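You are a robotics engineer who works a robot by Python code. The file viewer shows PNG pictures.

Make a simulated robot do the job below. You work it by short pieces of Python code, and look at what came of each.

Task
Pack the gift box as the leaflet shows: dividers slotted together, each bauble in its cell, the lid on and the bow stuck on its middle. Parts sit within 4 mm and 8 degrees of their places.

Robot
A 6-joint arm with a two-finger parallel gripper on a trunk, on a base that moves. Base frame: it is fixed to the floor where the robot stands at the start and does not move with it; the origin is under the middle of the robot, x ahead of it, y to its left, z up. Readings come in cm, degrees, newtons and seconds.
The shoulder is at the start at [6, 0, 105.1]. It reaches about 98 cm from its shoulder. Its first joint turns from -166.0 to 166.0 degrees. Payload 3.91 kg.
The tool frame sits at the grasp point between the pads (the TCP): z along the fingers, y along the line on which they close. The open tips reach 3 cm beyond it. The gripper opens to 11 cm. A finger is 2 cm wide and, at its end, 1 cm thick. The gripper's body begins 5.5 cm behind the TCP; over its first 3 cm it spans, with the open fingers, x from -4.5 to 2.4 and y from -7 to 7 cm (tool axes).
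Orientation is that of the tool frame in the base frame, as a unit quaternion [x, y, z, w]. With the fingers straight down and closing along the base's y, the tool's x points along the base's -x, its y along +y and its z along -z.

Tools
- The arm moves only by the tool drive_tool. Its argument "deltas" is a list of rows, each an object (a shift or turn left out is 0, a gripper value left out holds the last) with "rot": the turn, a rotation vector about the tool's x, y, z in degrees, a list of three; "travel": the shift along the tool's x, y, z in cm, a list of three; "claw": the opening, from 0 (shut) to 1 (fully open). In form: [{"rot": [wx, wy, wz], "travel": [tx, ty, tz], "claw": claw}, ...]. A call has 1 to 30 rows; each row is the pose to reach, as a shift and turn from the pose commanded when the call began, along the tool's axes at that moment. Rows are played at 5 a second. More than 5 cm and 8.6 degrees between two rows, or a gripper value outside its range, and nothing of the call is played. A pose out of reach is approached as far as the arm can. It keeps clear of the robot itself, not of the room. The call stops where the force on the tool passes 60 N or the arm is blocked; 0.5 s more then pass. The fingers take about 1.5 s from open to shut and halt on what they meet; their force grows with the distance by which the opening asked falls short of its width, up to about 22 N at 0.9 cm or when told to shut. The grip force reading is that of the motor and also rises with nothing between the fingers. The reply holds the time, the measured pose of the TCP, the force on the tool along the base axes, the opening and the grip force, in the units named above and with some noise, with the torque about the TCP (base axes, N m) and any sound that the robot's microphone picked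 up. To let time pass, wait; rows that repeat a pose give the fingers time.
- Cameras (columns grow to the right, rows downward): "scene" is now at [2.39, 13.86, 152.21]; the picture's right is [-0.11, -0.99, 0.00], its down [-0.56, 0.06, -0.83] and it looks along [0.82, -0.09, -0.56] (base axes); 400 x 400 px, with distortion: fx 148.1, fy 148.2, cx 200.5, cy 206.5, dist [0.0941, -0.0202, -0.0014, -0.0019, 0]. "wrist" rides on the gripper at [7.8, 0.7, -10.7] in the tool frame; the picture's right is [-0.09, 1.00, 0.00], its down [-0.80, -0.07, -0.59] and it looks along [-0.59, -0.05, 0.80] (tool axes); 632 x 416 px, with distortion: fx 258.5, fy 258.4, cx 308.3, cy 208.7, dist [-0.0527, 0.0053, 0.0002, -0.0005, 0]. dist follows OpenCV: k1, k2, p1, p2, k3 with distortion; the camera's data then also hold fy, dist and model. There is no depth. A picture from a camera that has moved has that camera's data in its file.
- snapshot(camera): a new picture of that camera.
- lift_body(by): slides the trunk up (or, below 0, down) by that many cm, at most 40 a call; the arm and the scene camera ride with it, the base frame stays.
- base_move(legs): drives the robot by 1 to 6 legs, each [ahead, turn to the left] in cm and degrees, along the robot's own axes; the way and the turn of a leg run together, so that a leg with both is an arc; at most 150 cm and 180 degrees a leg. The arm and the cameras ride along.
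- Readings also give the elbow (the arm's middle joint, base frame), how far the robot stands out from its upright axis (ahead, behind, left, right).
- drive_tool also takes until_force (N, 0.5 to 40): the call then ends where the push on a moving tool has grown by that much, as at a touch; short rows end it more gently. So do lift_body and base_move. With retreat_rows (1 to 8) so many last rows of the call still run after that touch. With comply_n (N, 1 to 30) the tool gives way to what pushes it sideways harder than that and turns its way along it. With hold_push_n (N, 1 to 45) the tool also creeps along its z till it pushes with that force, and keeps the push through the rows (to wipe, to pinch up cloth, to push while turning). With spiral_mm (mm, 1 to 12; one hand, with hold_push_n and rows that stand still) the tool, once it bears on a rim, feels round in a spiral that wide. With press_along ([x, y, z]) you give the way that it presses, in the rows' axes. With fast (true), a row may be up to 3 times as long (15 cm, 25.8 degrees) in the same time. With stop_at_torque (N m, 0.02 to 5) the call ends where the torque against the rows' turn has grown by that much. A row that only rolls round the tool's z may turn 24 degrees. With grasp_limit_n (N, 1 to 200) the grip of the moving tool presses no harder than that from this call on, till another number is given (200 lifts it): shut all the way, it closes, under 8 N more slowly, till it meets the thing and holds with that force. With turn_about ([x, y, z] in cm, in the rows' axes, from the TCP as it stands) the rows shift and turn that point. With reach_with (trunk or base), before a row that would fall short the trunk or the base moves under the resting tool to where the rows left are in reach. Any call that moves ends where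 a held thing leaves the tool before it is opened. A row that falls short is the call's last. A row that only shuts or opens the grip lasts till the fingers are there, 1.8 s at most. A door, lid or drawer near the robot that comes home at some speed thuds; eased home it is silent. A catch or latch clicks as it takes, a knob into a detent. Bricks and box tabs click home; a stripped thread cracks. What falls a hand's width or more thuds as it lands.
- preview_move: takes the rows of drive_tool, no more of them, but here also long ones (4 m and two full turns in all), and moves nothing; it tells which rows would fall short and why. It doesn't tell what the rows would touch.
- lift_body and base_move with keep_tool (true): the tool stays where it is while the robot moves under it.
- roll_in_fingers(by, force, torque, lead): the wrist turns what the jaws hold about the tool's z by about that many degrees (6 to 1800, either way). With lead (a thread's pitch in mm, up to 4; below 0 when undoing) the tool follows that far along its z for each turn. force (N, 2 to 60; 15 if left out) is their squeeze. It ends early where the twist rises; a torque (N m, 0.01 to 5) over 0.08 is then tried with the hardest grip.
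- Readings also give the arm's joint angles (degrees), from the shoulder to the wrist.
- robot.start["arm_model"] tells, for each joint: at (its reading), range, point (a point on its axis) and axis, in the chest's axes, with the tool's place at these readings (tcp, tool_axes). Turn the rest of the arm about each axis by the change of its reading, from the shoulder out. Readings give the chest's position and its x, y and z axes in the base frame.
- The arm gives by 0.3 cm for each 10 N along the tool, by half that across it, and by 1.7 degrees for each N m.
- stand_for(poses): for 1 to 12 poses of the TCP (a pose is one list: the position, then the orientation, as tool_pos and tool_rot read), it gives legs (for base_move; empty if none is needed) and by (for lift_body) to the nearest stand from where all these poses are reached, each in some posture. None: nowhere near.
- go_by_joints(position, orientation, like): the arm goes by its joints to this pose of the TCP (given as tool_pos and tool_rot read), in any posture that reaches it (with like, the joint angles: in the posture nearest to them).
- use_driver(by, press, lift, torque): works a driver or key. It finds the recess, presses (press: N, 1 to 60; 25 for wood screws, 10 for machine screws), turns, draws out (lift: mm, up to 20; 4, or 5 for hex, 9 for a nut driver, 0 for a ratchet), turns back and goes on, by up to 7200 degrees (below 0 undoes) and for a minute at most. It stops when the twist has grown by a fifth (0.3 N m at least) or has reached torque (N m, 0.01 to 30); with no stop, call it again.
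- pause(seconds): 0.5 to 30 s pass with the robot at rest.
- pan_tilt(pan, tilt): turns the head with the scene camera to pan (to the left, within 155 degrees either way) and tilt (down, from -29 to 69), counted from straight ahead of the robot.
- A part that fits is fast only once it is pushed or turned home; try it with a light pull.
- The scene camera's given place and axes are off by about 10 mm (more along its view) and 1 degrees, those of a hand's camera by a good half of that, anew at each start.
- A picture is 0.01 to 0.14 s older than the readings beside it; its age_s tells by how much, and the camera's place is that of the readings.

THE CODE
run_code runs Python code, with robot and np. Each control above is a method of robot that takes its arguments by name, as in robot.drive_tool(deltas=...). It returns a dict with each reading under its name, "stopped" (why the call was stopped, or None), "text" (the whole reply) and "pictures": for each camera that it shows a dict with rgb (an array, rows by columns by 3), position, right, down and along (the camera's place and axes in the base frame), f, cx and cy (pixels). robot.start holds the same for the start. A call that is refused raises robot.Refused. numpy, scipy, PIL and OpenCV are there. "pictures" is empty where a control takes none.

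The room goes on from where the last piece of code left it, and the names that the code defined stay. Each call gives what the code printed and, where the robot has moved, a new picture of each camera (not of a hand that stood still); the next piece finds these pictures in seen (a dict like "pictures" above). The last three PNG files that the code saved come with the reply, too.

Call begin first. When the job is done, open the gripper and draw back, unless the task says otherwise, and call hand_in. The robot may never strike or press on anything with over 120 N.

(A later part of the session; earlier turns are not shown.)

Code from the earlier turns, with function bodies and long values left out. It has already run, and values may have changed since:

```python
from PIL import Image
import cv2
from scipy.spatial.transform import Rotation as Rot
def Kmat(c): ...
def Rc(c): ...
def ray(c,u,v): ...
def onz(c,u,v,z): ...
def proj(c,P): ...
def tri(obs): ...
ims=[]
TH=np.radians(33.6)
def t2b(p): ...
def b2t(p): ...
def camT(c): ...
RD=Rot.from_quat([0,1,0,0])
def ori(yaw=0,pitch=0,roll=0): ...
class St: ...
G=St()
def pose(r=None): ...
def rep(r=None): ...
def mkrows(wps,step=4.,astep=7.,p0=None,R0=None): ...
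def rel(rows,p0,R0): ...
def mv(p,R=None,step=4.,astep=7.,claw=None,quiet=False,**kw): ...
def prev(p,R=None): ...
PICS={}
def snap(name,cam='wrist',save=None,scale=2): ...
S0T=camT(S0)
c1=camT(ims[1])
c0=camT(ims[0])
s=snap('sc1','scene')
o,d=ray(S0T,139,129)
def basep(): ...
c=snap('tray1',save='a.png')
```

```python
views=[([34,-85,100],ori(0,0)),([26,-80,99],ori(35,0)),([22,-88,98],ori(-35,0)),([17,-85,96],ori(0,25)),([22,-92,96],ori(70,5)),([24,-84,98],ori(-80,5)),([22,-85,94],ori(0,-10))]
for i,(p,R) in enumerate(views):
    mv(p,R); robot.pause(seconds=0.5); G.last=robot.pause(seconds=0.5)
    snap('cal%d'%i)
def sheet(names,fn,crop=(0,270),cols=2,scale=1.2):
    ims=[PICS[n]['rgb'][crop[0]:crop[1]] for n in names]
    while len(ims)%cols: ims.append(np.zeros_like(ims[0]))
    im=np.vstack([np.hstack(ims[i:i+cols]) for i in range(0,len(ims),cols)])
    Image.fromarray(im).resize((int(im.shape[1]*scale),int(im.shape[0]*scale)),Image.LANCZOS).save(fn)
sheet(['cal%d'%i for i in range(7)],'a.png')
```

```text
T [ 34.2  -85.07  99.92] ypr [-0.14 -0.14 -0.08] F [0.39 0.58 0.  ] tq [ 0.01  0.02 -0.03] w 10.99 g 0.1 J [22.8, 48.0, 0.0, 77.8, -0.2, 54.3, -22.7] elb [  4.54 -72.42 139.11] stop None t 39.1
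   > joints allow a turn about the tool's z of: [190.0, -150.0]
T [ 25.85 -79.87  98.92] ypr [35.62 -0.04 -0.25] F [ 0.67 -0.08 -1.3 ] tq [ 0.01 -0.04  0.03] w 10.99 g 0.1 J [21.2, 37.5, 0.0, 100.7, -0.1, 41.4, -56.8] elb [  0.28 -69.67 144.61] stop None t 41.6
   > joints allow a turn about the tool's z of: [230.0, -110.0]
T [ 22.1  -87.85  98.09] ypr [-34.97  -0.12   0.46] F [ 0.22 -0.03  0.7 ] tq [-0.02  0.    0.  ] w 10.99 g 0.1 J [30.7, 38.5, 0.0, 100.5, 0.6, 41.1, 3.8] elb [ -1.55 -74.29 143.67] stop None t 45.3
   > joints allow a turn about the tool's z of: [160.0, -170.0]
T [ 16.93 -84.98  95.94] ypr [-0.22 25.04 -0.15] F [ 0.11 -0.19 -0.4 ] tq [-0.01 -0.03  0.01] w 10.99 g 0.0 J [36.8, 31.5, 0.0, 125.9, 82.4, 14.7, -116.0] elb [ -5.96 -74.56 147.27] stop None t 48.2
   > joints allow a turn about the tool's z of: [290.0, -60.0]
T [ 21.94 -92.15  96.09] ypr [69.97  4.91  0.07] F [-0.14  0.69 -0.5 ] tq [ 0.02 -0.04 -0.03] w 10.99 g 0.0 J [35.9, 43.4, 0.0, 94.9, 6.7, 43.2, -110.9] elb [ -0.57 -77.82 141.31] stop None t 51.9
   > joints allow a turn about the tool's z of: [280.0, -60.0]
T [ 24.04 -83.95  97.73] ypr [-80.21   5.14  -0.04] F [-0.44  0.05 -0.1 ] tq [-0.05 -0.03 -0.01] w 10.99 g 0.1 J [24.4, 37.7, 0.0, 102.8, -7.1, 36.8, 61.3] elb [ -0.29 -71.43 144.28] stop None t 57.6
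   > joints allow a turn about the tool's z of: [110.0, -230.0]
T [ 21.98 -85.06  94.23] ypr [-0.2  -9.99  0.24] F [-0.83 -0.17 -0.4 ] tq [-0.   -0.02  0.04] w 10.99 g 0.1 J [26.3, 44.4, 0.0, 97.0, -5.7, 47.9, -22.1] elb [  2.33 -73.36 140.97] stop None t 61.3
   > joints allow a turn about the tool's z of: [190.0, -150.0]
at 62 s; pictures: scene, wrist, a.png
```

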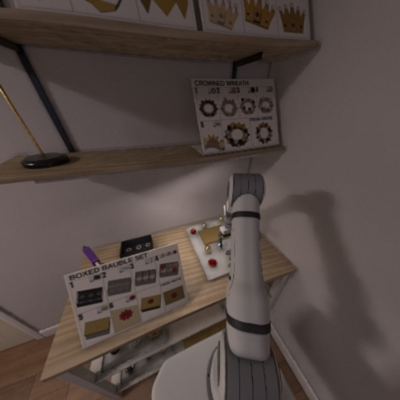

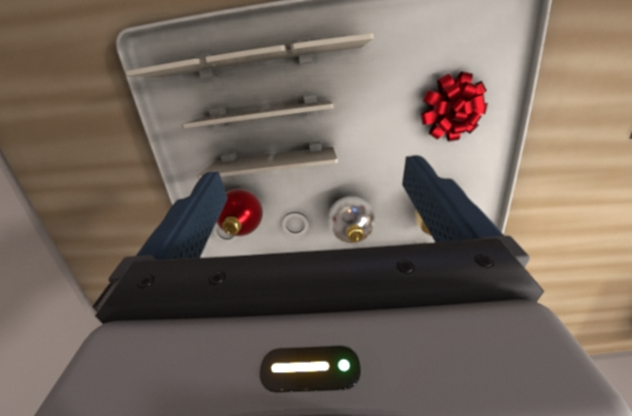

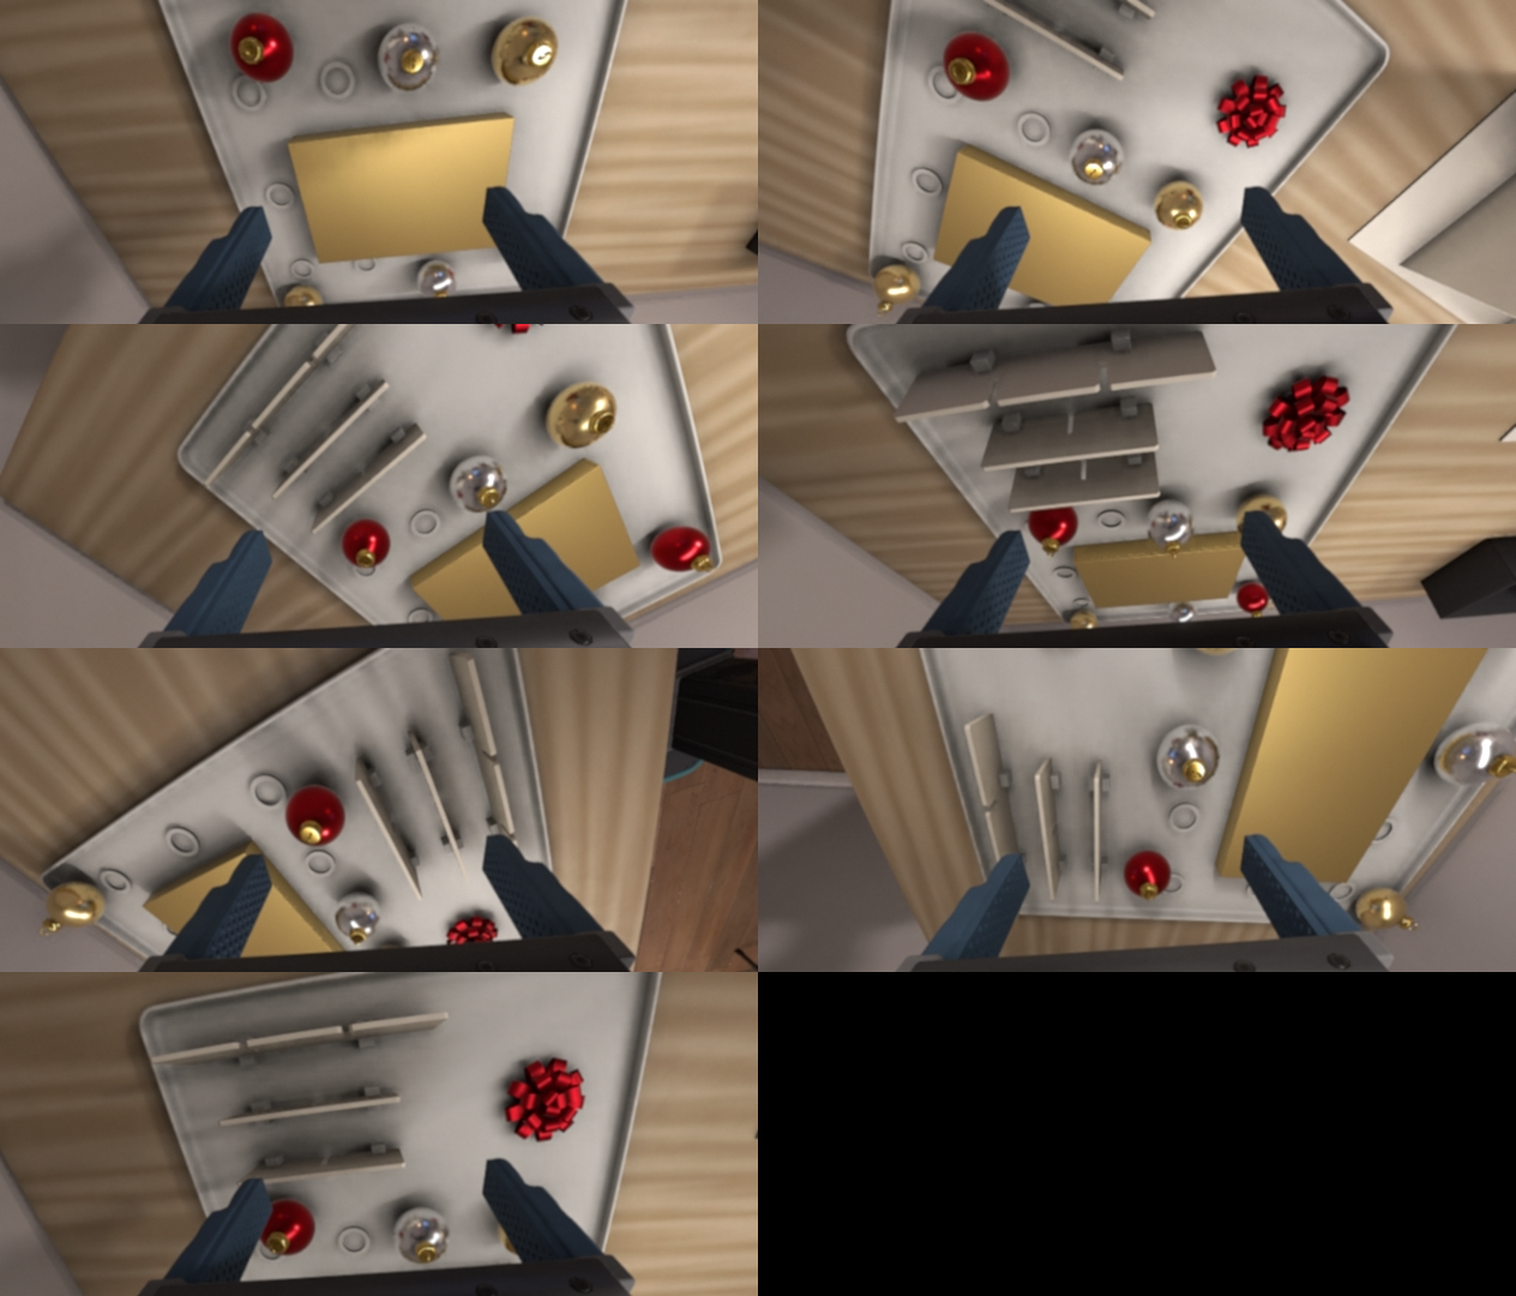

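```python
from PIL import ImageDraw
def zoom(name,fn,box=(0,0,632,270),s=2.5,pts=None,lines=None,gain=1.,gamma=1.,tick=20):
    c=PICS[name] if isinstance(name,str) else name
    x0,y0,x1,y1=box
    a=c['rgb'][y0:y1,x0:x1].astype(float)/255
    a=np.clip((a*gain)**gamma,0,1)
    im=Image.fromarray((a*255).astype(np.uint8)).resize((int((x1-x0)*s),int((y1-y0)*s)),Image.BICUBIC)
    d=ImageDraw.Draw(im)
    f=lambda u,v:((u-x0+.5)*s,(v-y0+.5)*s)
    for u in range((x0//tick+1)*tick,x1,tick):
        X,_=f(u,0); d.line([X,0,X,6],fill=(0,255,255)); d.text((X-8,7),str(u),fill=(0,255,255))
    for v in range((y0//tick+1)*tick,y1,tick):
        _,Y=f(0,v); d.line([0,Y,6,Y],fill=(0,255,255)); d.text((8,Y-5),str(v),fill=(0,255,255))
    if pts is not None:
        for u,v in pts:
            X,Y=f(u,v); d.ellipse([X-1.5,Y-1.5,X+1.5,Y+1.5],fill=(0,255,0))
    if lines is not None:
        for L in lines: d.line([f(u,v) for u,v in L],fill=(0,255,0))
    if fn: im.save(fn)
    return im
def stack(ims,fn,cols=1):
    w=max(i.width for i in ims);h=max(i.height for i in ims);rows=(len(ims)+cols-1)//cols
    o=Image.new('RGB',(w*cols,h*rows))
    for k,i in enumerate(ims): o.paste(i,((k%cols)*w,(k//cols)*h))
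    o.save(fn)
# rough picks from the sheet (sheet px/1.2)
def sp(i,x,y): return ((x-758*(i%2))/1.2-.08,(y-324*(i//2))/1.2-.08)
OB={'ringA':{0:(338,79),1:(1034,128),2:(425,523),3:(1111,519),4:(320,863),5:(1184,817),6:(354,1240)},
'ringB':{0:(280,195),1:(927,181),3:(1065,573),4:(182,840)},
'ringC':{0:(302,268),1:(914,251),4:(116,881),5:(1341,891)},
'lid1':{0:(290,144),1:(958,152),2:(411,582),3:(1074,554),4:(249,848),5:(1232,877)},
'lid2':{0:(513,117),1:(1150,242),2:(598,462)},
'lid3':{0:(318,263),4:(146,903),5:(1347,882),3:(1097,607)},
'dL1':{2:(208,484),3:(896,417),6:(152,1060)},
'dL2':{3:(1215,373),6:(447,1016),4:(456,656),5:(967,722)},
'd1a':{2:(275,496),3:(983,467),6:(221,1123),5:(1051,898)},
'd1b':{1:(1153,14),2:(387,384),3:(1158,447),6:(399,1099),5:(1037,773)},
'd2a':{2:(314,530),3:(1010,509),5:(1097,899)},
'd2b':{1:(1122,76),2:(425,434),3:(1159,495),4:(419,895),6:(404,1164),5:(1097,774)},
}
for n,o in OB.items():
    p,e=tri([(PICS['cal%d'%i],*sp(i,*xy)) for i,xy in o.items()]);print(n,p,e)
```

```text
ringA [ 29.4  -87.16  82.79] [0.29 0.25 0.2  0.04 0.19 0.3  0.18]
ringB [ 39.12 -94.32  82.7 ] [0.2  0.21 0.28 0.26]
ringC [ 48.24 -94.11  82.95] [0.26 0.11 0.13 0.19]
lid1 [ 33.94 -91.88  83.95] [0.22 0.11 0.32 0.27 0.66 1.19]
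lid2 [ 33.46 -72.95  83.88] [0.02 0.14 0.12]
lid3 [ 46.1  -91.45  84.89] [0.29 0.51 0.2  0.18]
dL1 [ 14.46 -97.03  86.51] [0.15 0.07 0.18]
dL2 [ 13.79 -84.41  85.21] [ 4.61  4.61 12.65  3.71]
d1a [ 18.26 -93.8   87.  ] [0.15 0.15 0.23 0.26]
d1b [ 17.95 -82.93  87.01] [0.2  0.17 0.1  0.11 0.21]
d2a [ 22.27 -93.79  86.94] [0.11 0.08 0.16]
d2b [ 21.88 -82.86  86.75] [0.29 0.14 0.25 0.33 0.16 0.18]
at 62 s; pictures: none, as the robot has not moved
```

```python
from scipy.optimize import least_squares
OB['dL1'][4]=OB['dL2'].pop(4); OB['lid1'].pop(5); OB['lid1'].pop(4)
CAL=np.zeros(6)
def cc(c,cal=None):
    cal=CAL if cal is None else cal
    if isinstance(c,str): c=PICS[c]
    d=dict(c); M=Rc(c); d['position']=c['position']+M@cal[:3]
    M2=M@Rot.from_rotvec(np.radians(cal[3:6])).as_matrix()
    d['right'],d['down'],d['along']=M2.T
    return d
names=list(OB)
P0=np.array([tri([(PICS['cal%d'%i],*sp(i,*xy)) for i,xy in OB[n].items()])[0] for n in names])
def res(x):
    cs=[cc('cal%d'%i,x[:6]) for i in range(7)];P=x[6:].reshape(-1,3);r=[]
    for n,p in zip(names,P):
        for i,xy in OB[n].items(): r+=list(proj(cs[i],p)[0]-sp(i,*xy))
    return np.array(r+list(x[:3]/0.6)+list(x[3:6]/0.6))
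s=least_squares(res,np.r_[np.zeros(6),P0.ravel()],loss='soft_l1')
print(s.x[:6],np.sqrt(np.mean(s.fun**2)),np.sqrt(np.diag(np.linalg.inv(s.jac.T@s.jac)))[:6])
for n,p in zip(names,s.x[6:].reshape(-1,3)): print(n,p)
CAL=s.x[:6].copy(); PT=dict(zip(names,s.x[6:].reshape(-1,3)))
for i in range(7):
    c=PICS['cal%d'%i];p,R=c['tool'];print(R.inv().apply(c['position']-p),R.inv().apply(c['along'])*100,R.inv().apply(c['right'])*100)
```

```text
[-0.25  0.16 -0.21  0.47  0.19 -0.24] 1.1392607193006588 [0.1  0.15 0.2  0.41 0.23 0.2 ]
ringA [ 29.39 -87.31  82.61]
ringB [ 39.22 -94.56  82.55]
ringC [ 48.4  -94.24  82.82]
lid1 [ 34.12 -92.19  83.32]
lid2 [ 33.26 -73.01  83.9 ]
lid3 [ 46.37 -91.6   84.63]
dL1 [ 14.39 -97.42  86.42]
dL2 [ 13.73 -80.23  86.76]
d1a [ 18.15 -94.08  86.85]
d1b [ 17.78 -83.08  86.91]
d2a [ 22.11 -93.93  86.9 ]
d2b [ 21.81 -82.94  86.61]
[  7.78   0.9  -10.62] [-59.25  -5.15  80.39] [-8.73 99.62 -0.06]
[  7.74   0.84 -10.65] [-59.12  -5.21  80.48] [-8.72 99.62  0.05]
[  7.79   0.67 -10.66] [-59.2   -5.    80.44] [-8.76 99.62 -0.25]
[  7.84   0.77 -10.71] [-59.3   -5.2   80.35] [-8.61 99.63  0.1 ]
[  7.6    0.6  -10.51] [-59.1   -5.17  80.5 ] [-8.7  99.62  0.01]
[  7.65   0.79 -10.7 ] [-59.22  -5.34  80.41] [-8.85 99.61  0.1 ]
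[  7.65   0.91 -10.63] [-58.98  -5.    80.6 ] [-8.62 99.63 -0.12]
at 62 s; pictures: none, as the robot has not moved
```

```python
A=[];B=[];C=[]
for i in range(8):
    r=robot.pause(seconds=0.5); p,R=pose(r); A.append(np.r_[p,np.degrees((R*RD.inv()).as_rotvec())]); C.append(r['contact_force'])
    s=robot.snapshot(camera='wrist'); c=camT(s['pictures']['wrist']); B.append(np.r_[c['position'],c['along']*57.3,c['age_s']])
print(np.array(A),np.std(A,0));print(np.array(B),np.std(B,0));print(np.array(C)); print(s['text'],s['taken']); print(r['text'])
```

```text
[[ 21.99 -85.07  94.25   0.23   9.88  -0.37]
 [ 21.99 -85.07  94.25   0.23   9.88  -0.37]
 [ 21.99 -85.07  94.25   0.23   9.88  -0.37]
 [ 21.99 -85.07  94.25   0.23   9.88  -0.37]
 [ 21.99 -85.07  94.25   0.23   9.88  -0.37]
 [ 21.99 -85.07  94.25   0.23   9.88  -0.37]
 [ 21.99 -85.07  94.25   0.23   9.88  -0.37]
 [ 21.99 -85.07  94.25   0.23   9.88  -0.37]] [0. 0. 0. 0. 0. 0.]
[[ 16.28 -84.16 106.04  25.36  -2.86 -51.31   0.04]
 [ 16.28 -84.16 106.04  25.36  -2.86 -51.31   0.02]
 [ 16.28 -84.16 106.04  25.36  -2.86 -51.31   0.03]
 [ 16.28 -84.16 106.04  25.36  -2.86 -51.31   0.04]
 [ 16.28 -84.16 106.04  25.36  -2.86 -51.31   0.02]
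 [ 16.28 -84.16 106.04  25.36  -2.86 -51.31   0.03]
 [ 16.28 -84.16 106.04  25.36  -2.86 -51.31   0.04]
 [ 16.28 -84.16 106.04  25.36  -2.86 -51.31   0.02]] [0.   0.   0.   0.   0.   0.   0.01]
[[-0.5  0.9  1.8]
 [ 0.4  0.1  0.1]
 [-0.4 -0.3 -0.7]
 [ 0.1  0.3 -1. ]
 [ 1.4 -0.7 -0.6]
 [-0.3  0.  -0.4]
 [-0.1  1.   0.6]
 [-0.4  0.1  0.5]]
taken 
clock: 66.4
tool_pos: [105.59, -57.29, 94.25]
tool_rot: [-0.285, 0.955, -0.023, -0.083]
contact_force: [-0.4, 0.1, 0.5]
mean force: [0.01, 0.3, 0.29]
ft_torque: [-0.01, 0.0, -0.04]
width: 10.99
grip_force: 0.0
joint angles: [26.3, 44.4, 0.0, 97.0, -5.7, 47.9, -21.9]
elbow: [82.74, -58.41, 140.97]
trunk travel left (down, up): [-57.6, 3.4]
robot x, y, heading: [47.19, -65.99, 33.7]
stands out: [62.6, 26.0, 26.3, 32.1]
chest position: [47.26, -65.79, 115.1]
chest axes: [[0.8333, 0.5528, -0.0002], [-0.5528, 0.8333, 0.0], [0.0002, 0.0001, 1.0]]
head pan, tilt: [-20.0, 35.1]
at 66 s; pictures: scene, wrist
```

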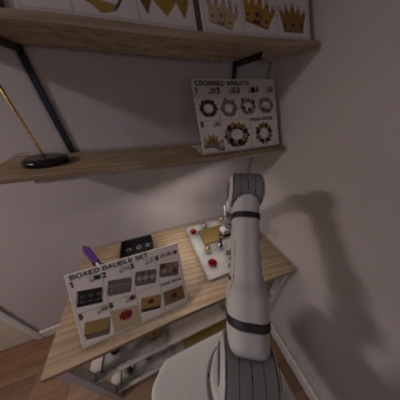

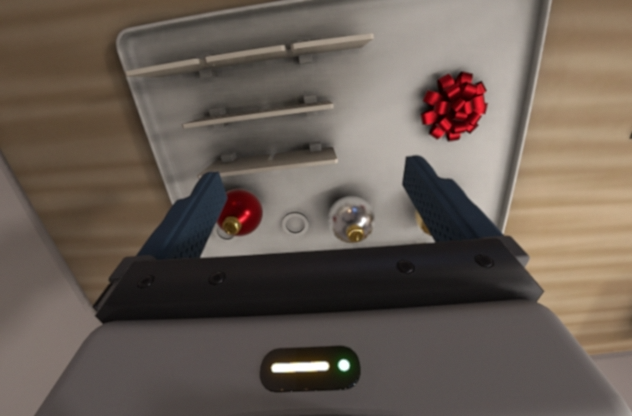

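```python
offs=[];rots=[]
for n,c in PICS.items():
    if c['rgb'].shape[1]!=632: continue
    p,R=c['tool'];offs.append(R.inv().apply(c['position']-p));rots.append(R.inv()*Rot.from_matrix(Rc(c)))
offs=np.array(offs);print(offs.mean(0),offs.std(0))
CR=Rot.concatenate(rots).mean();print(np.degrees(np.array([(CR.inv()*r).as_rotvec() for r in rots])).std(0),CR.as_matrix().T*100)
CO=offs.mean(0)
def toolfromcam(c):
    R=Rot.from_matrix(Rc(c))*CR.inv(); return c['position']-R.apply(CO),R
for i in range(1,7):
    a,b=PICS['cal%d'%(i-1)],PICS['cal%d'%i]
    pa,Ra=a['tool'];pb,Rb=b['tool'];qa,Sa=toolfromcam(a);qb,Sb=toolfromcam(b)
    tp,tR=views[i];d=Ra.inv().apply(np.array(tp)-pa);dR=Ra.inv()*tR
    print('read',pb-tp,np.degrees((Rb*tR.inv()).as_rotvec()),'cam',qb-(qa+Sa.apply(d)),np.degrees((Sb*(Sa*dR).inv()).as_rotvec()))
```

```text
[  7.73   0.74 -10.67] [0.08 0.13 0.09]
[0.07 0.1  0.1 ] [[ -8.75  99.62  -0.05]
 [-80.13  -7.07 -59.41]
 [-59.19  -5.16  80.44]]
read [-0.12  0.09 -0.09] [-0.11 -0.23  0.37] cam [-0.15 -0.01 -0.06] [-0.18 -0.17  0.37]
read [0.1  0.13 0.06] [ 0.25 -0.03  0.14] cam [0.1  0.06 0.07] [ 0.41 -0.12  0.11]
read [-0.08  0.   -0.08] [ 0.06  0.01 -0.02] cam [-0.12  0.03 -0.06] [-0.14  0.02  0.02]
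read [-0.06 -0.16  0.1 ] [-0.14 -0.04 -0.12] cam [ 0.22 -0.11 -0.09] [-0.09  0.03 -0.12]
read [ 0.03  0.03 -0.26] [-0.08 -0.07  0.05] cam [-0.1  -0.11 -0.05] [-0.06  0.01 -0.04]
read [-0.01 -0.07  0.25] [ 0.19 -0.12 -0.38] cam [-0.02  0.2   0.14] [ 0.31 -0.05 -0.25]
at 66 s; pictures: none, as the robot has not moved
```

```python
c=cc('tray1')
print('box bottom',onz(c,543,240,82),'top',onz(c,571,191,87),onz(c,566,263,87),'prop',onz(c,533,104,82))
s=snap('sc2','scene')
zoom('sc2','a.png',(50,200,250,360),6)
print('leaf top right',tri([(cc('leaf3'),500-1-1103/4,260-1-65/4),(s,177.5,244)]))
print('leaf top left',tri([(S0T,150+365/6,150+362/6),(s,64,275)]))
for uv in [(120,241),(151,235),(152.5,248),(121,256)]: print(onz(s,*uv,87))
```

```text
box bottom [ 50.71 -39.81  82.  ] top [ 35.29 -45.97  87.  ] [ 52.29 -38.08  87.  ] prop [ 23.23 -53.44  82.  ]
leaf top right (array([ 18.01, -53.84, 108.4 ]), array([0.49, 0.49]))
leaf top left (array([ 19.25, -12.49, 107.59]), array([0.01, 0.01]))
[ 52.28 -22.74  87.  ]
[ 50.69 -41.52  87.  ]
[ 38.95 -41.49  87.  ]
[ 39.58 -24.15  87.  ]
at 66 s; pictures: a.png
```

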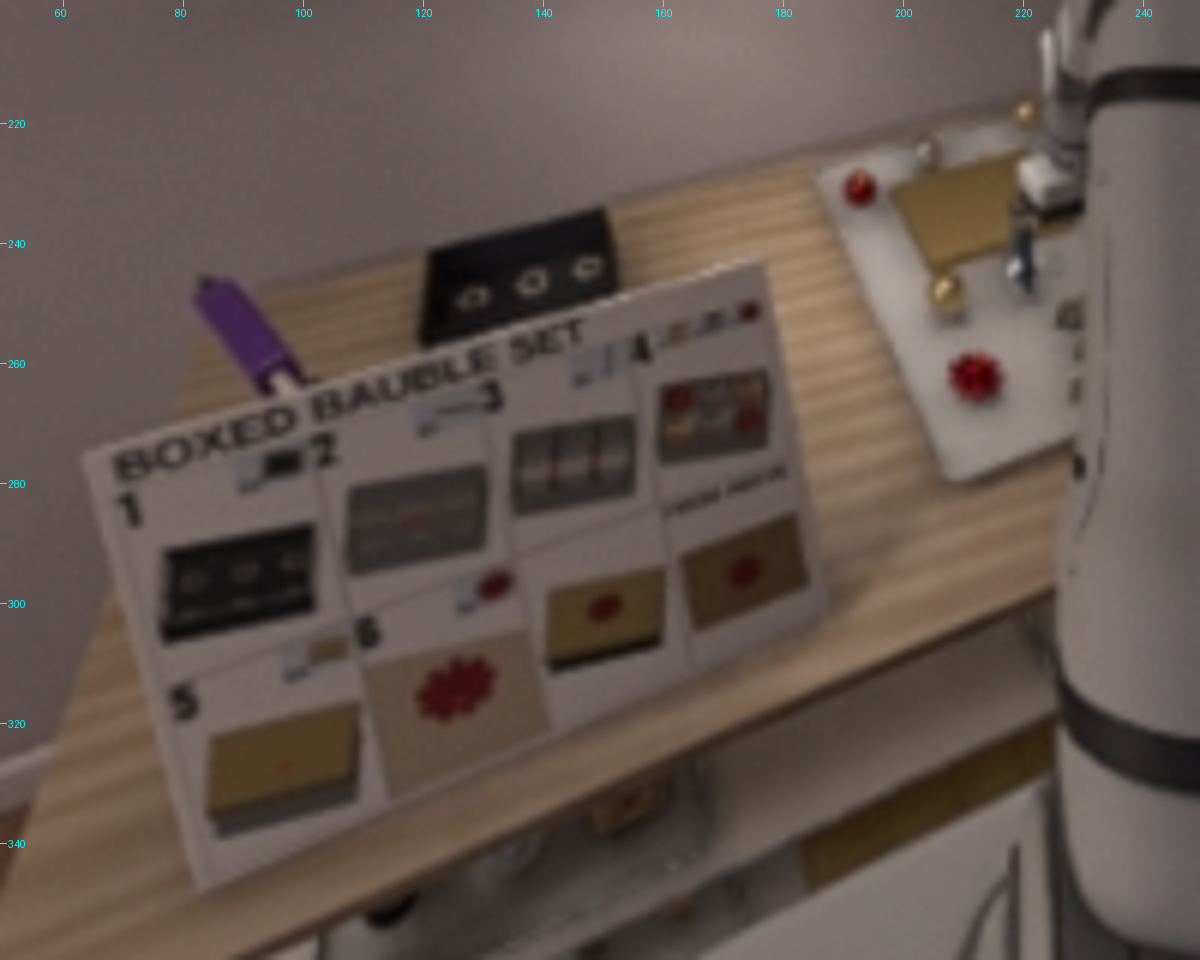

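```python
def look(name,p,R,**k):
    mv(p,R,**k); G.last=robot.pause(seconds=0.8); return snap(name)
mv([24,-84,99],ori(0,0))
look('lidA',[43,-83,99],ori(0,0))
look('lidB',[46,-83,94],ori(0,15))
look('lidC',[40,-80,97],ori(-60,0))
look('lidD',[40,-84,97],ori(60,0))
sheet(['lidA','lidB','lidC','lidD'],'a.png')
```

```text
T [ 24.05 -83.88  99.11] ypr [ 0.01 -0.21 -0.3 ] F [ 0.39 -0.14  0.4 ] tq [ 0.01 -0.01 -0.01] w 10.99 g 0.0 J [25.8, 37.3, 0.0, 100.7, -0.5, 42.0, -25.5] elb [ -0.63 -71.81 144.56] stop None t 67.3
   > joints allow a turn about the tool's z of: [190.0, -140.0]
T [ 42.74 -83.    98.46] ypr [ 0.48 -0.55  0.17] F [0.19 0.83 0.1 ] tq [-0.03 -0.01 -0.01] w 10.99 g 0.1 J [18.7, 61.1, 0.0, 53.5, 0.1, 66.0, -19.3] elb [  9.53 -71.78 131.39] stop None t 68.7
   > joints allow a turn about the tool's z of: [190.0, -150.0]
T [ 46.25 -82.86  94.3 ] ypr [-0.21 14.9   0.09] F [-0.72 -0.    0.  ] tq [-0.02  0.02  0.01] w 10.99 g 0.0 J [19.2, 61.3, 0.0, 61.5, 7.1, 43.2, -23.5] elb [  9.59 -72.05 131.04] stop None t 70.5
   > joints allow a turn about the tool's z of: [190.0, -150.0]
T [ 39.99 -80.05  97.05] ypr [-60.09   0.42   0.22] F [0.28 0.06 0.4 ] tq [-0.01  0.01  0.  ] w 10.99 g 0.1 J [17.1, 55.7, 0.0, 67.3, -0.2, 56.7, 43.1] elb [  8.38 -70.33 134.13] stop None t 73.5
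   > joints allow a turn about the tool's z of: [130.0, -210.0]
T [ 40.2  -83.87  96.95] ypr [60.37 -0.06  0.57] F [ 0.47 -0.19  0.2 ] tq [-0.03 -0.01  0.  ] w 10.99 g 0.2 J [20.1, 58.2, 0.0, 62.3, -0.1, 60.1, -80.4] elb [  8.59 -72.29 133.06] stop None t 78.3
   > joints allow a turn about the tool's z of: [250.0, -90.0]
at 79 s; pictures: scene, wrist, a.png
```

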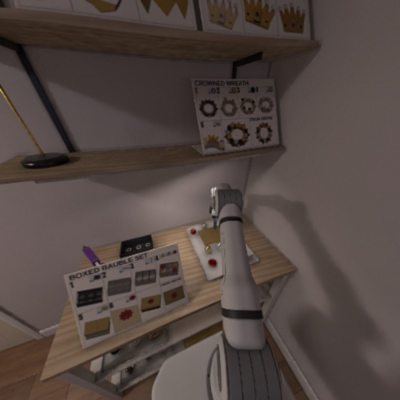

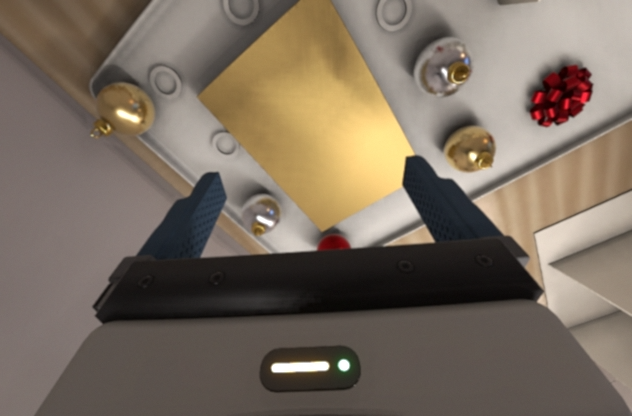

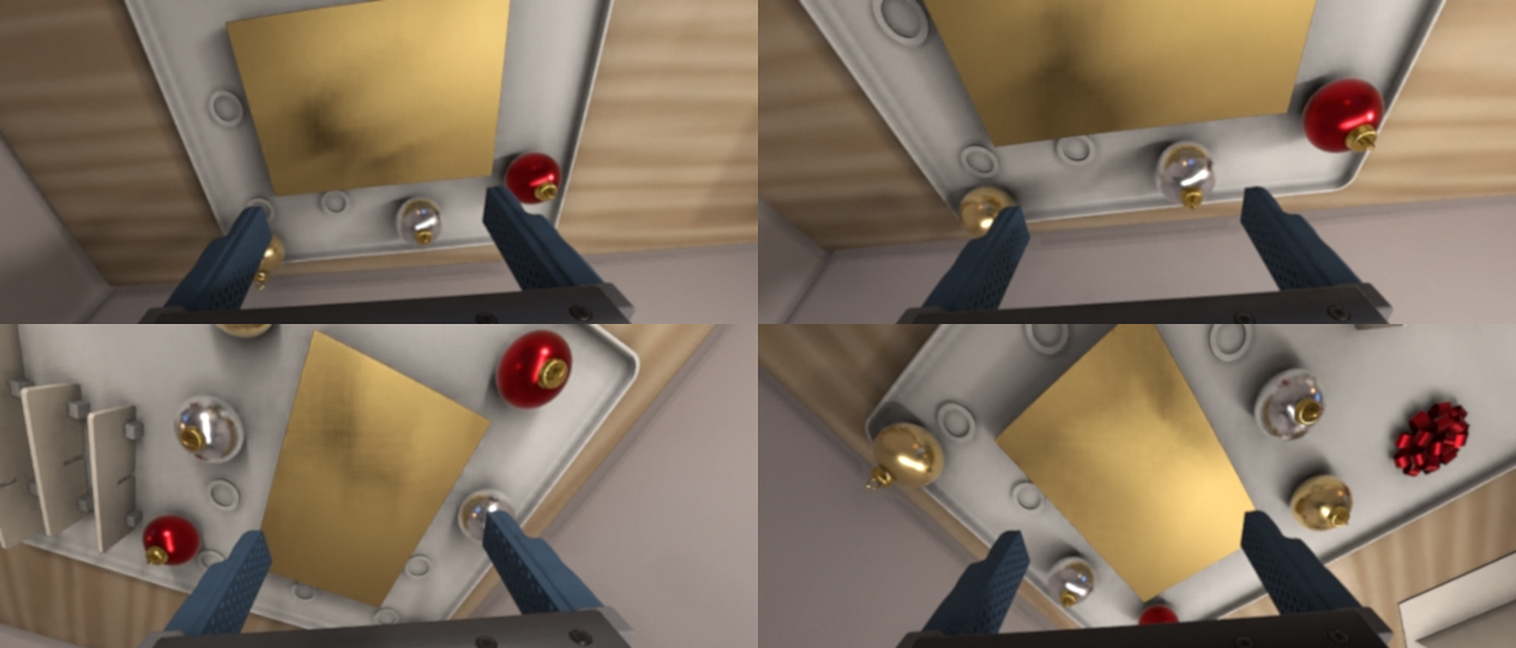

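```python
from scipy.ndimage import map_coordinates, gaussian_filter
MASK=np.ones((416,632),np.uint8)
cv2.fillPoly(MASK,[np.array([(0,416),(90,300),(108,262),(135,250),(172,198),(188,192),(202,169),(222,169),(229,198),(205,252),(430,238),(400,186),(404,153),(420,151),(440,175),(456,177),(500,232),(520,234),(546,290),(632,400),(632,416)])],0)
MASK=cv2.erode(MASK,np.ones((7,7),np.uint8),borderValue=0)
def fimg(c):
    if 'fimg' not in c: c['fimg']=gaussian_filter(c['rgb'].astype(float),(0.6,0.6,0))
    return c['fimg']
def findedge(c,uv,nrm,rng=3.,mask=None,sign=0,thr=4):
    im=fimg(c); ts=np.arange(-rng-0.5,rng+0.51,0.25); out=np.full(len(uv),np.nan)
    tan=np.stack([-nrm[:,1],nrm[:,0]],1)
    prof=0
    for k in(-1,0,1):
        P=uv[:,None,:]+nrm[:,None,:]*ts[None,:,None]+k*tan[:,None,:]
        prof=prof+np.stack([map_coordinates(im[...,j],[P[...,1],P[...,0]],order=1,mode='nearest') for j in range(3)],-1)/3
    dd=prof[:,4:]-prof[:,:-4]; tt=ts[2:-2]
    g=np.linalg.norm(dd,axis=2) if sign==0 else np.maximum(sign*dd.sum(2)/1.73,0)
    mask=MASK if mask is None else mask
    for i in range(len(uv)):
        u,v=np.round(uv[i]).astype(int)
        if not(2<=u<630 and 2<=v<414) or not mask[v,u]: continue
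        j=np.argmax(g[i])
        if j==0 or j==len(tt)-1 or g[i,j]<thr: continue
        w=np.maximum(g[i]-0.7*g[i,j],0); w[np.abs(tt-tt[j])>1.5]=0
        out[i]=(w*tt).sum()/w.sum()
    return out
def seg(a,b,n=12,m=0.06):
    t=np.linspace(m,1-m,n)[:,None];a=np.array(a,float);b=np.array(b,float);return a+(b-a)*t,np.tile((b-a)/np.linalg.norm(b-a),(n,1))
def rect(x,y,z,yaw,LX,LY):
    R=Rot.from_euler('z',yaw,degrees=True)
    return np.array([x,y,z])+R.apply([[-LX/2,-LY/2,0],[-LX/2,LY/2,0],[LX/2,LY/2,0],[LX/2,-LY/2,0]])
def cat(L): return np.vstack([l[0] for l in L]),np.vstack([l[1] for l in L])
def circ(cen,r,axis=(0,0,1),n=20):
    axis=np.array(axis,float);axis/=np.linalg.norm(axis);e1=np.cross(axis,[0.3,1,0.01]);e1/=np.linalg.norm(e1);e2=np.cross(axis,e1)
    a=np.linspace(0,2*np.pi,n,endpoint=False)[:,None]
    return np.array(cen)+r*(np.cos(a)*e1+np.sin(a)*e2),-np.sin(a)*e1+np.cos(a)*e2
def sph(cen,r,c,n=24):
    v=np.array(cen)-c['position'];D=np.linalg.norm(v);v=v/D
    return circ(np.array(cen)-v*r*r/D,r*np.sqrt(1-r*r/D/D),v,n)
def vis(c,P):
    q=(P-c['position'])@Rc(c); return (q[:,2]>1)&(np.hypot(q[:,0],q[:,1])<1.75*q[:,2])
def efit(model,x0,views,rngs=(5,3,2),fitcal=False,vp=None,prior=None,masks=None,verbose=True,thr=4):
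    # model(x,c,name)->(P,T[,sign]); vp: per view pose noise (cm,deg)
    nx=len(x0); nv=len(views)
    z=np.r_[x0,CAL if fitcal else [],np.zeros(6*nv) if vp else []]
    def cams(z):
        cal=z[nx:nx+6] if fitcal else CAL; o=nx+6*fitcal
        return [cc(v,cal+(z[o+6*i:o+6*i+6] if vp else 0)) for i,v in enumerate(views)]
    for rng in rngs:
        data=[]
        for v,c in zip(views,cams(z)):
            m=model(z[:nx],c,v);P,T=m[:2];uv=proj(c,P);t=proj(c,P+0.01*T)-uv;t/=np.linalg.norm(t,axis=1)[:,None]+1e-12;n=np.stack([-t[:,1],t[:,0]],1)
            uv[~vis(c,P)]=-50
            mk=None if masks is None else masks.get(v)
            e=findedge(PICS[v],uv,n,rng,mask=mk,thr=thr)
            if len(m)>2:
                for sg in(-1,1):
                    k=m[2]==sg
                    if k.any(): e[k]=findedge(PICS[v],uv[k],n[k],rng,mask=mk,sign=sg,thr=thr)
                e[m[2]==9]=np.nan
            ok=~np.isnan(e);data.append((ok,(uv+n*e[:,None])[ok],n[ok]))
        def res(z):
            r=[]
            for v,c,(ok,tg,n) in zip(views,cams(z),data):
                if ok.any(): r.append(((proj(c,model(z[:nx],c,v)[0][ok])-tg)*n).sum(1))
            r=np.concatenate(r); res.n=len(r)
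            r=np.sign(r)*np.sqrt(np.log1p((r/0.6)**2))
            ex=[]
            if fitcal: ex.append(z[nx:nx+6]/0.6)
            if vp: ex.append(z[nx+6*fitcal:]/np.tile([vp[0]]*3+[vp[1]]*3,nv))
            if prior is not None: ex.append((z[:nx]-x0)/prior)
            return np.concatenate([r]+ex)
        s=least_squares(res,z,max_nfev=15); z=s.x
    rr=0.6*np.sqrt(np.expm1(s.fun[:res.n]**2))
    sd=np.sqrt(np.diag(np.linalg.pinv(s.jac.T@s.jac)))
    if verbose: print('n',res.n,'median px',np.median(rr).round(2),'x',z[:nx],'sd',sd[:nx])
    G.fit=dict(z=z,cams=cams(z),data=data,sd=sd,views=views,nx=nx,model=model)
    return z
def showfit(fn,idx=None,box=(0,0,632,270),s=1.25,cols=2,**k):
    f=G.fit;ims=[]
    for i,(v,c) in enumerate(zip(f['views'],f['cams'])):
        if idx is not None and i not in idx: continue
        P=f['model'](f['z'][:f['nx']],c,v)[0];ims.append(zoom(v,None,box,s,pts=proj(c,P[vis(c,P)]),**k))
    stack(ims,fn,cols)
def sp2(i,x,y): return (cc('lid'+'ABCD'[i]),)+sp(i,x,y)
def sp1(i,x,y): return (cc('cal%d'%i),)+sp(i,x,y)
for n,o in dict(l1=[sp2(0,226,22),sp1(0,290,144),sp1(2,411,582)],l2=[sp2(2,315,330),sp1(0,513,117),sp1(2,598,462)],l3=[sp2(0,276,196),sp2(1,995,146),sp2(2,380,607),sp2(3,995,438)],l4=[sp2(0,493,175),sp2(1,1288,112),sp2(2,490,423),sp2(3,1145,601)]).items(): print(n,*tri(o))
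BA={}
for n,o in dict(R1=[sp1(0,262,47),sp1(1,976,66),sp1(2,366,542),sp1(4,315,815)],S1=[sp1(0,408,56),sp1(1,1096,155),sp1(2,479,484),sp2(2,209,429)],G1=[sp1(0,524,51),sp1(1,1178,204),sp1(2,581,415),sp2(3,1321,502)],
  R2=[sp2(0,532,178),sp2(1,1343,115),sp2(2,534,369)],S2=[sp2(0,419,219),sp2(1,1186,171),sp2(3,1071,578)],G2=[sp2(3,908,454),sp2(1,987,210),sp1(4,75,904),sp1(5,1381,908)]).items(): BA[n],e=tri(o);print(n,BA[n],e)
```

```text
l1 [ 33.76 -92.15  83.72] [0.28 0.28 0.21]
l2 [ 33.05 -73.22  84.28] [0.08 0.09 0.13]
l3 [ 46.45 -91.69  84.58] [0.12 0.08 0.12 0.16]
l4 [ 45.71 -73.    84.95] [0.09 0.1  0.01 0.06]
R1 [ 26.62 -92.29  84.52] [0.05 0.13 0.06 0.04]
S1 [ 28.17 -81.76  84.55] [0.   0.19 0.17 0.03]
G1 [ 28.34 -73.28  84.57] [0.07 0.15 0.11 0.02]
R2 [ 46.62 -69.    84.12] [0.1  0.08 0.02]
S2 [ 49.93 -79.04  84.5 ] [0.04 0.07 0.08]
G2 [ 52.07 -94.62  84.82] [0.16 0.3  0.11 0.11]
at 79 s; pictures: none, as the robot has not moved
```

```python
BN=list(BA)
def m_tray(x,c,v):
    C=rect(*x[:6]); L=[seg(C[i],C[(i+1)%4],14) for i in range(4)]
    for i in range(6): L.append(sph(x[7+3*i:10+3*i],x[6],c,16))
    return cat(L)
x0=np.r_[39.75,-82.5,84.4,2,12.7,18.8,2.0,np.array([BA[n] for n in BN]).ravel()]
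V=['cal0','cal1','cal2','cal4','cal5','cal6','lidA','lidB','lidC','lidD']
z=efit(m_tray,x0,V,rngs=(5,4,3,2),fitcal=True,vp=(0.07,0.1))
print(z[25:31],G.fit['sd'][25:31]);print(z[31:].reshape(-1,6))
showfit('a.png')
```

```text
n 800 median px 0.22 x [ 39.71 -82.47  84.47   1.43  12.93  18.84   2.17  26.58 -92.25  84.5   28.2  -81.72  84.43  28.38 -73.34  84.57  46.48 -69.2   84.52  50.57 -79.03
  83.73  52.13 -94.7   84.6 ] sd [0.04 0.04 0.27 0.15 0.04 0.05 0.01 0.04 0.05 0.27 0.04 0.04 0.27 0.05 0.05 0.27 0.07 0.07 0.28 0.08 0.06 0.28 0.09 0.07 0.28]
[-0.24  0.2  -0.12  0.89  0.08  0.04] [0.05 0.17 0.19 0.09 0.11 0.12]
[[-0.03  0.01 -0.05  0.04 -0.06  0.01]
 [-0.03  0.08  0.07 -0.09 -0.01  0.02]
 [-0.01 -0.02  0.03 -0.02 -0.01 -0.05]
 [ 0.05 -0.   -0.03  0.01  0.04 -0.02]
 [-0.01 -0.05 -0.02  0.05  0.06 -0.01]
 [-0.07  0.01  0.01 -0.01 -0.07 -0.  ]
 [ 0.05 -0.   -0.08  0.02  0.03  0.1 ]
 [ 0.05  0.01 -0.   -0.02  0.04 -0.04]
 [ 0.    0.01  0.06 -0.03 -0.03 -0.  ]
 [-0.02 -0.04  0.    0.06  0.01  0.01]]
at 79 s; pictures: a.png
```

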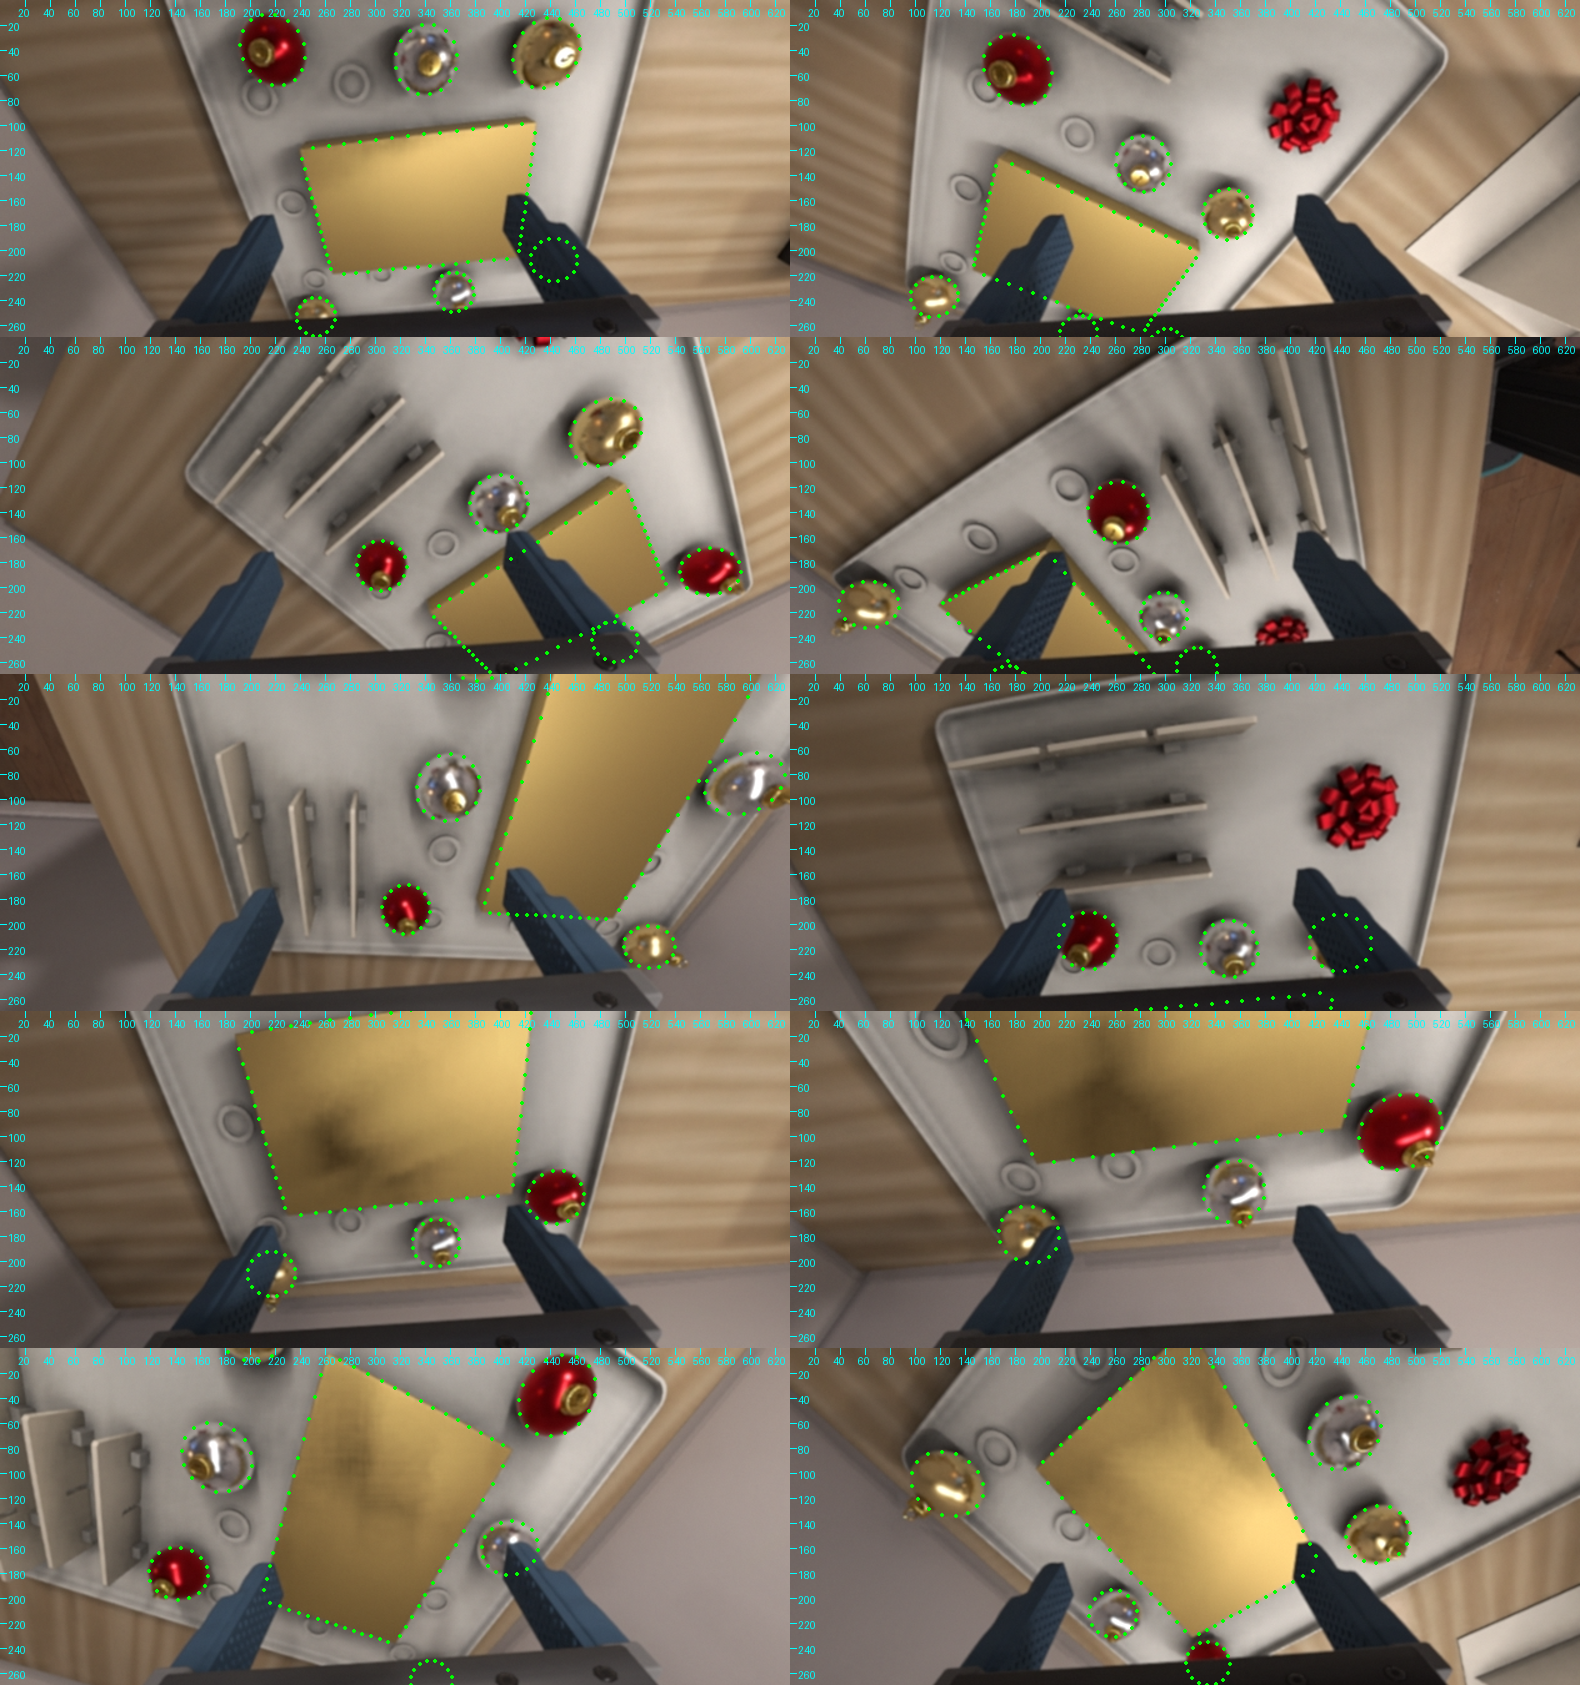

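```python
CAL=z[25:31].copy(); LID=z[:6].copy(); 
for i,n in enumerate(BN): 
    if n!='S2': BA[n]=z[7+3*i:10+3*i].copy()
def toolcam(cal=None,name='lidD'):
    c=dict(PICS[name]); c['position']=CO.copy(); c['right'],c['down'],c['along']=CR.as_matrix().T
    return cc(c,cal)
tips=np.array([[sx,sy*5.5,3] for sy in(-1,1) for sx in(-1,1)]+[[1,sy*6.5,3] for sy in(-1,1)]+[[sx,sy*5.5,0] for sy in(-1,1) for sx in(-1,1)])
uv=proj(toolcam(),tips);print(uv, toolcam()['position'])
stack([zoom('lidA',None,(150,150,250,260),7,pts=uv,gamma=.6,tick=10),zoom('lidA',None,(390,140,490,250),7,pts=uv,gamma=.6,tick=10)],'a.png',2)
```

```text
[[227.09 198.92]
 [218.29 171.3 ]
 [399.53 185.94]
 [403.38 156.42]
 [202.32 172.7 ]
 [420.51 155.17]
 [213.4  228.85]
 [201.68 198.7 ]
 [415.74 214.69]
 [421.95 182.03]] [  7.66   0.49 -10.89]
at 79 s; pictures: a.png
```

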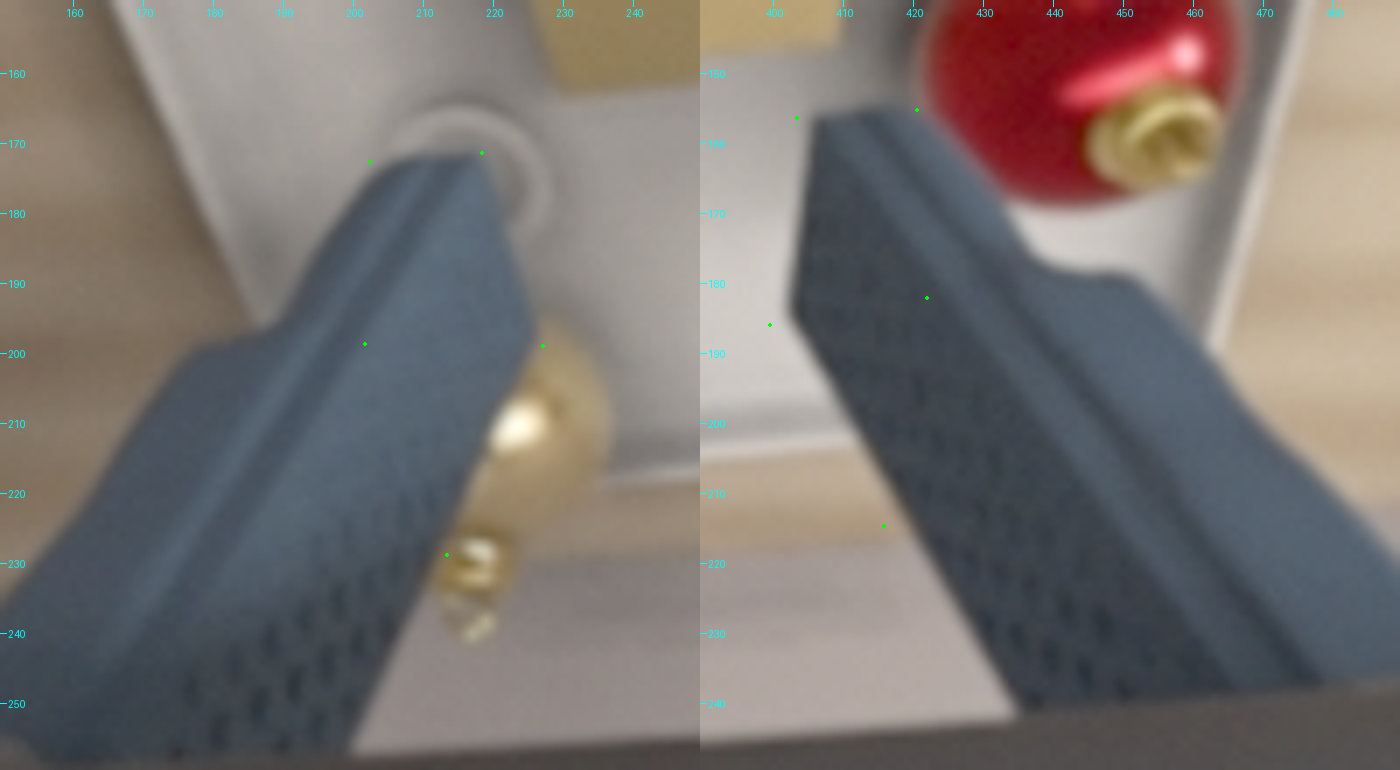

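```python
obs=np.array([(225.5,197.5),(218,171.5),(402,184),(405.7,156.3)])
def rf(x):
    cal=CAL+x[:6]; P=np.array([[sx*x[6],sy*5.495,3] for sy in(-1,1) for sx in(-1,1)])
    c=toolcam(cal); d=c['position']-toolcam()['position']
    return np.r_[(proj(c,P)-obs).ravel()/0.7,d/[0.05,0.05,0.27],x[3:6]/0.12,(x[6]-1)/0.05]
s=least_squares(rf,np.r_[np.zeros(6),1]);print(s.x,s.fun)
CAL=CAL+s.x[:6];print(CAL,toolcam()['position'])
mv([25,-80,103],ori(0,0)); mv([2,-68,112],ori(0,0))
G.last=robot.base_move(legs=[[-15,0],[0,90],[15,0],[0,-90]]);basep()
```

```text
[-0.02 -0.03  0.21 -0.14 -0.04  0.01  0.94] [ 1.3   0.37 -0.02  0.02 -0.88  0.78 -0.74  0.23 -2.03 -0.66  0.7  -1.16 -0.34  0.05 -1.24]
[-0.26  0.17  0.09  0.75  0.04  0.05] [  7.55   0.46 -10.7 ]
T [ 24.68 -80.38 102.9 ] ypr [-0.25  0.13  0.44] F [ 0.03 -0.5   0.9 ] tq [-0.01  0.03  0.01] w 10.99 g 0.1 J [22.4, 32.8, 0.0, 101.6, 0.6, 45.6, -22.7] elb [ -1.96 -69.07 146.77] stop None t 81.3
   > joints allow a turn about the tool's z of: [190.0, -150.0]
T [  1.91 -67.75 112.13] ypr [ 0.01  0.41 -0.24] F [ 0.78 -0.64  0.2 ] tq [-0.04  0.04  0.03] w 10.99 g 0.2 J [16.0, -7.4, 0.0, 140.7, -0.2, 46.3, -15.9] elb [-26.48 -59.59 155.09] stop None t 83.1
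   > joints allow a turn about the tool's z of: [180.0, -150.0]
chest [-46.37 -44.02 114.95] 1.8224509748139235 odo [-46.25 -43.84   0.  ] 1.6999999999999957 [38.6, 26.0, 26.3, 26.3] [-57.6, 3.4]
at 94 s; pictures: scene, wrist
```

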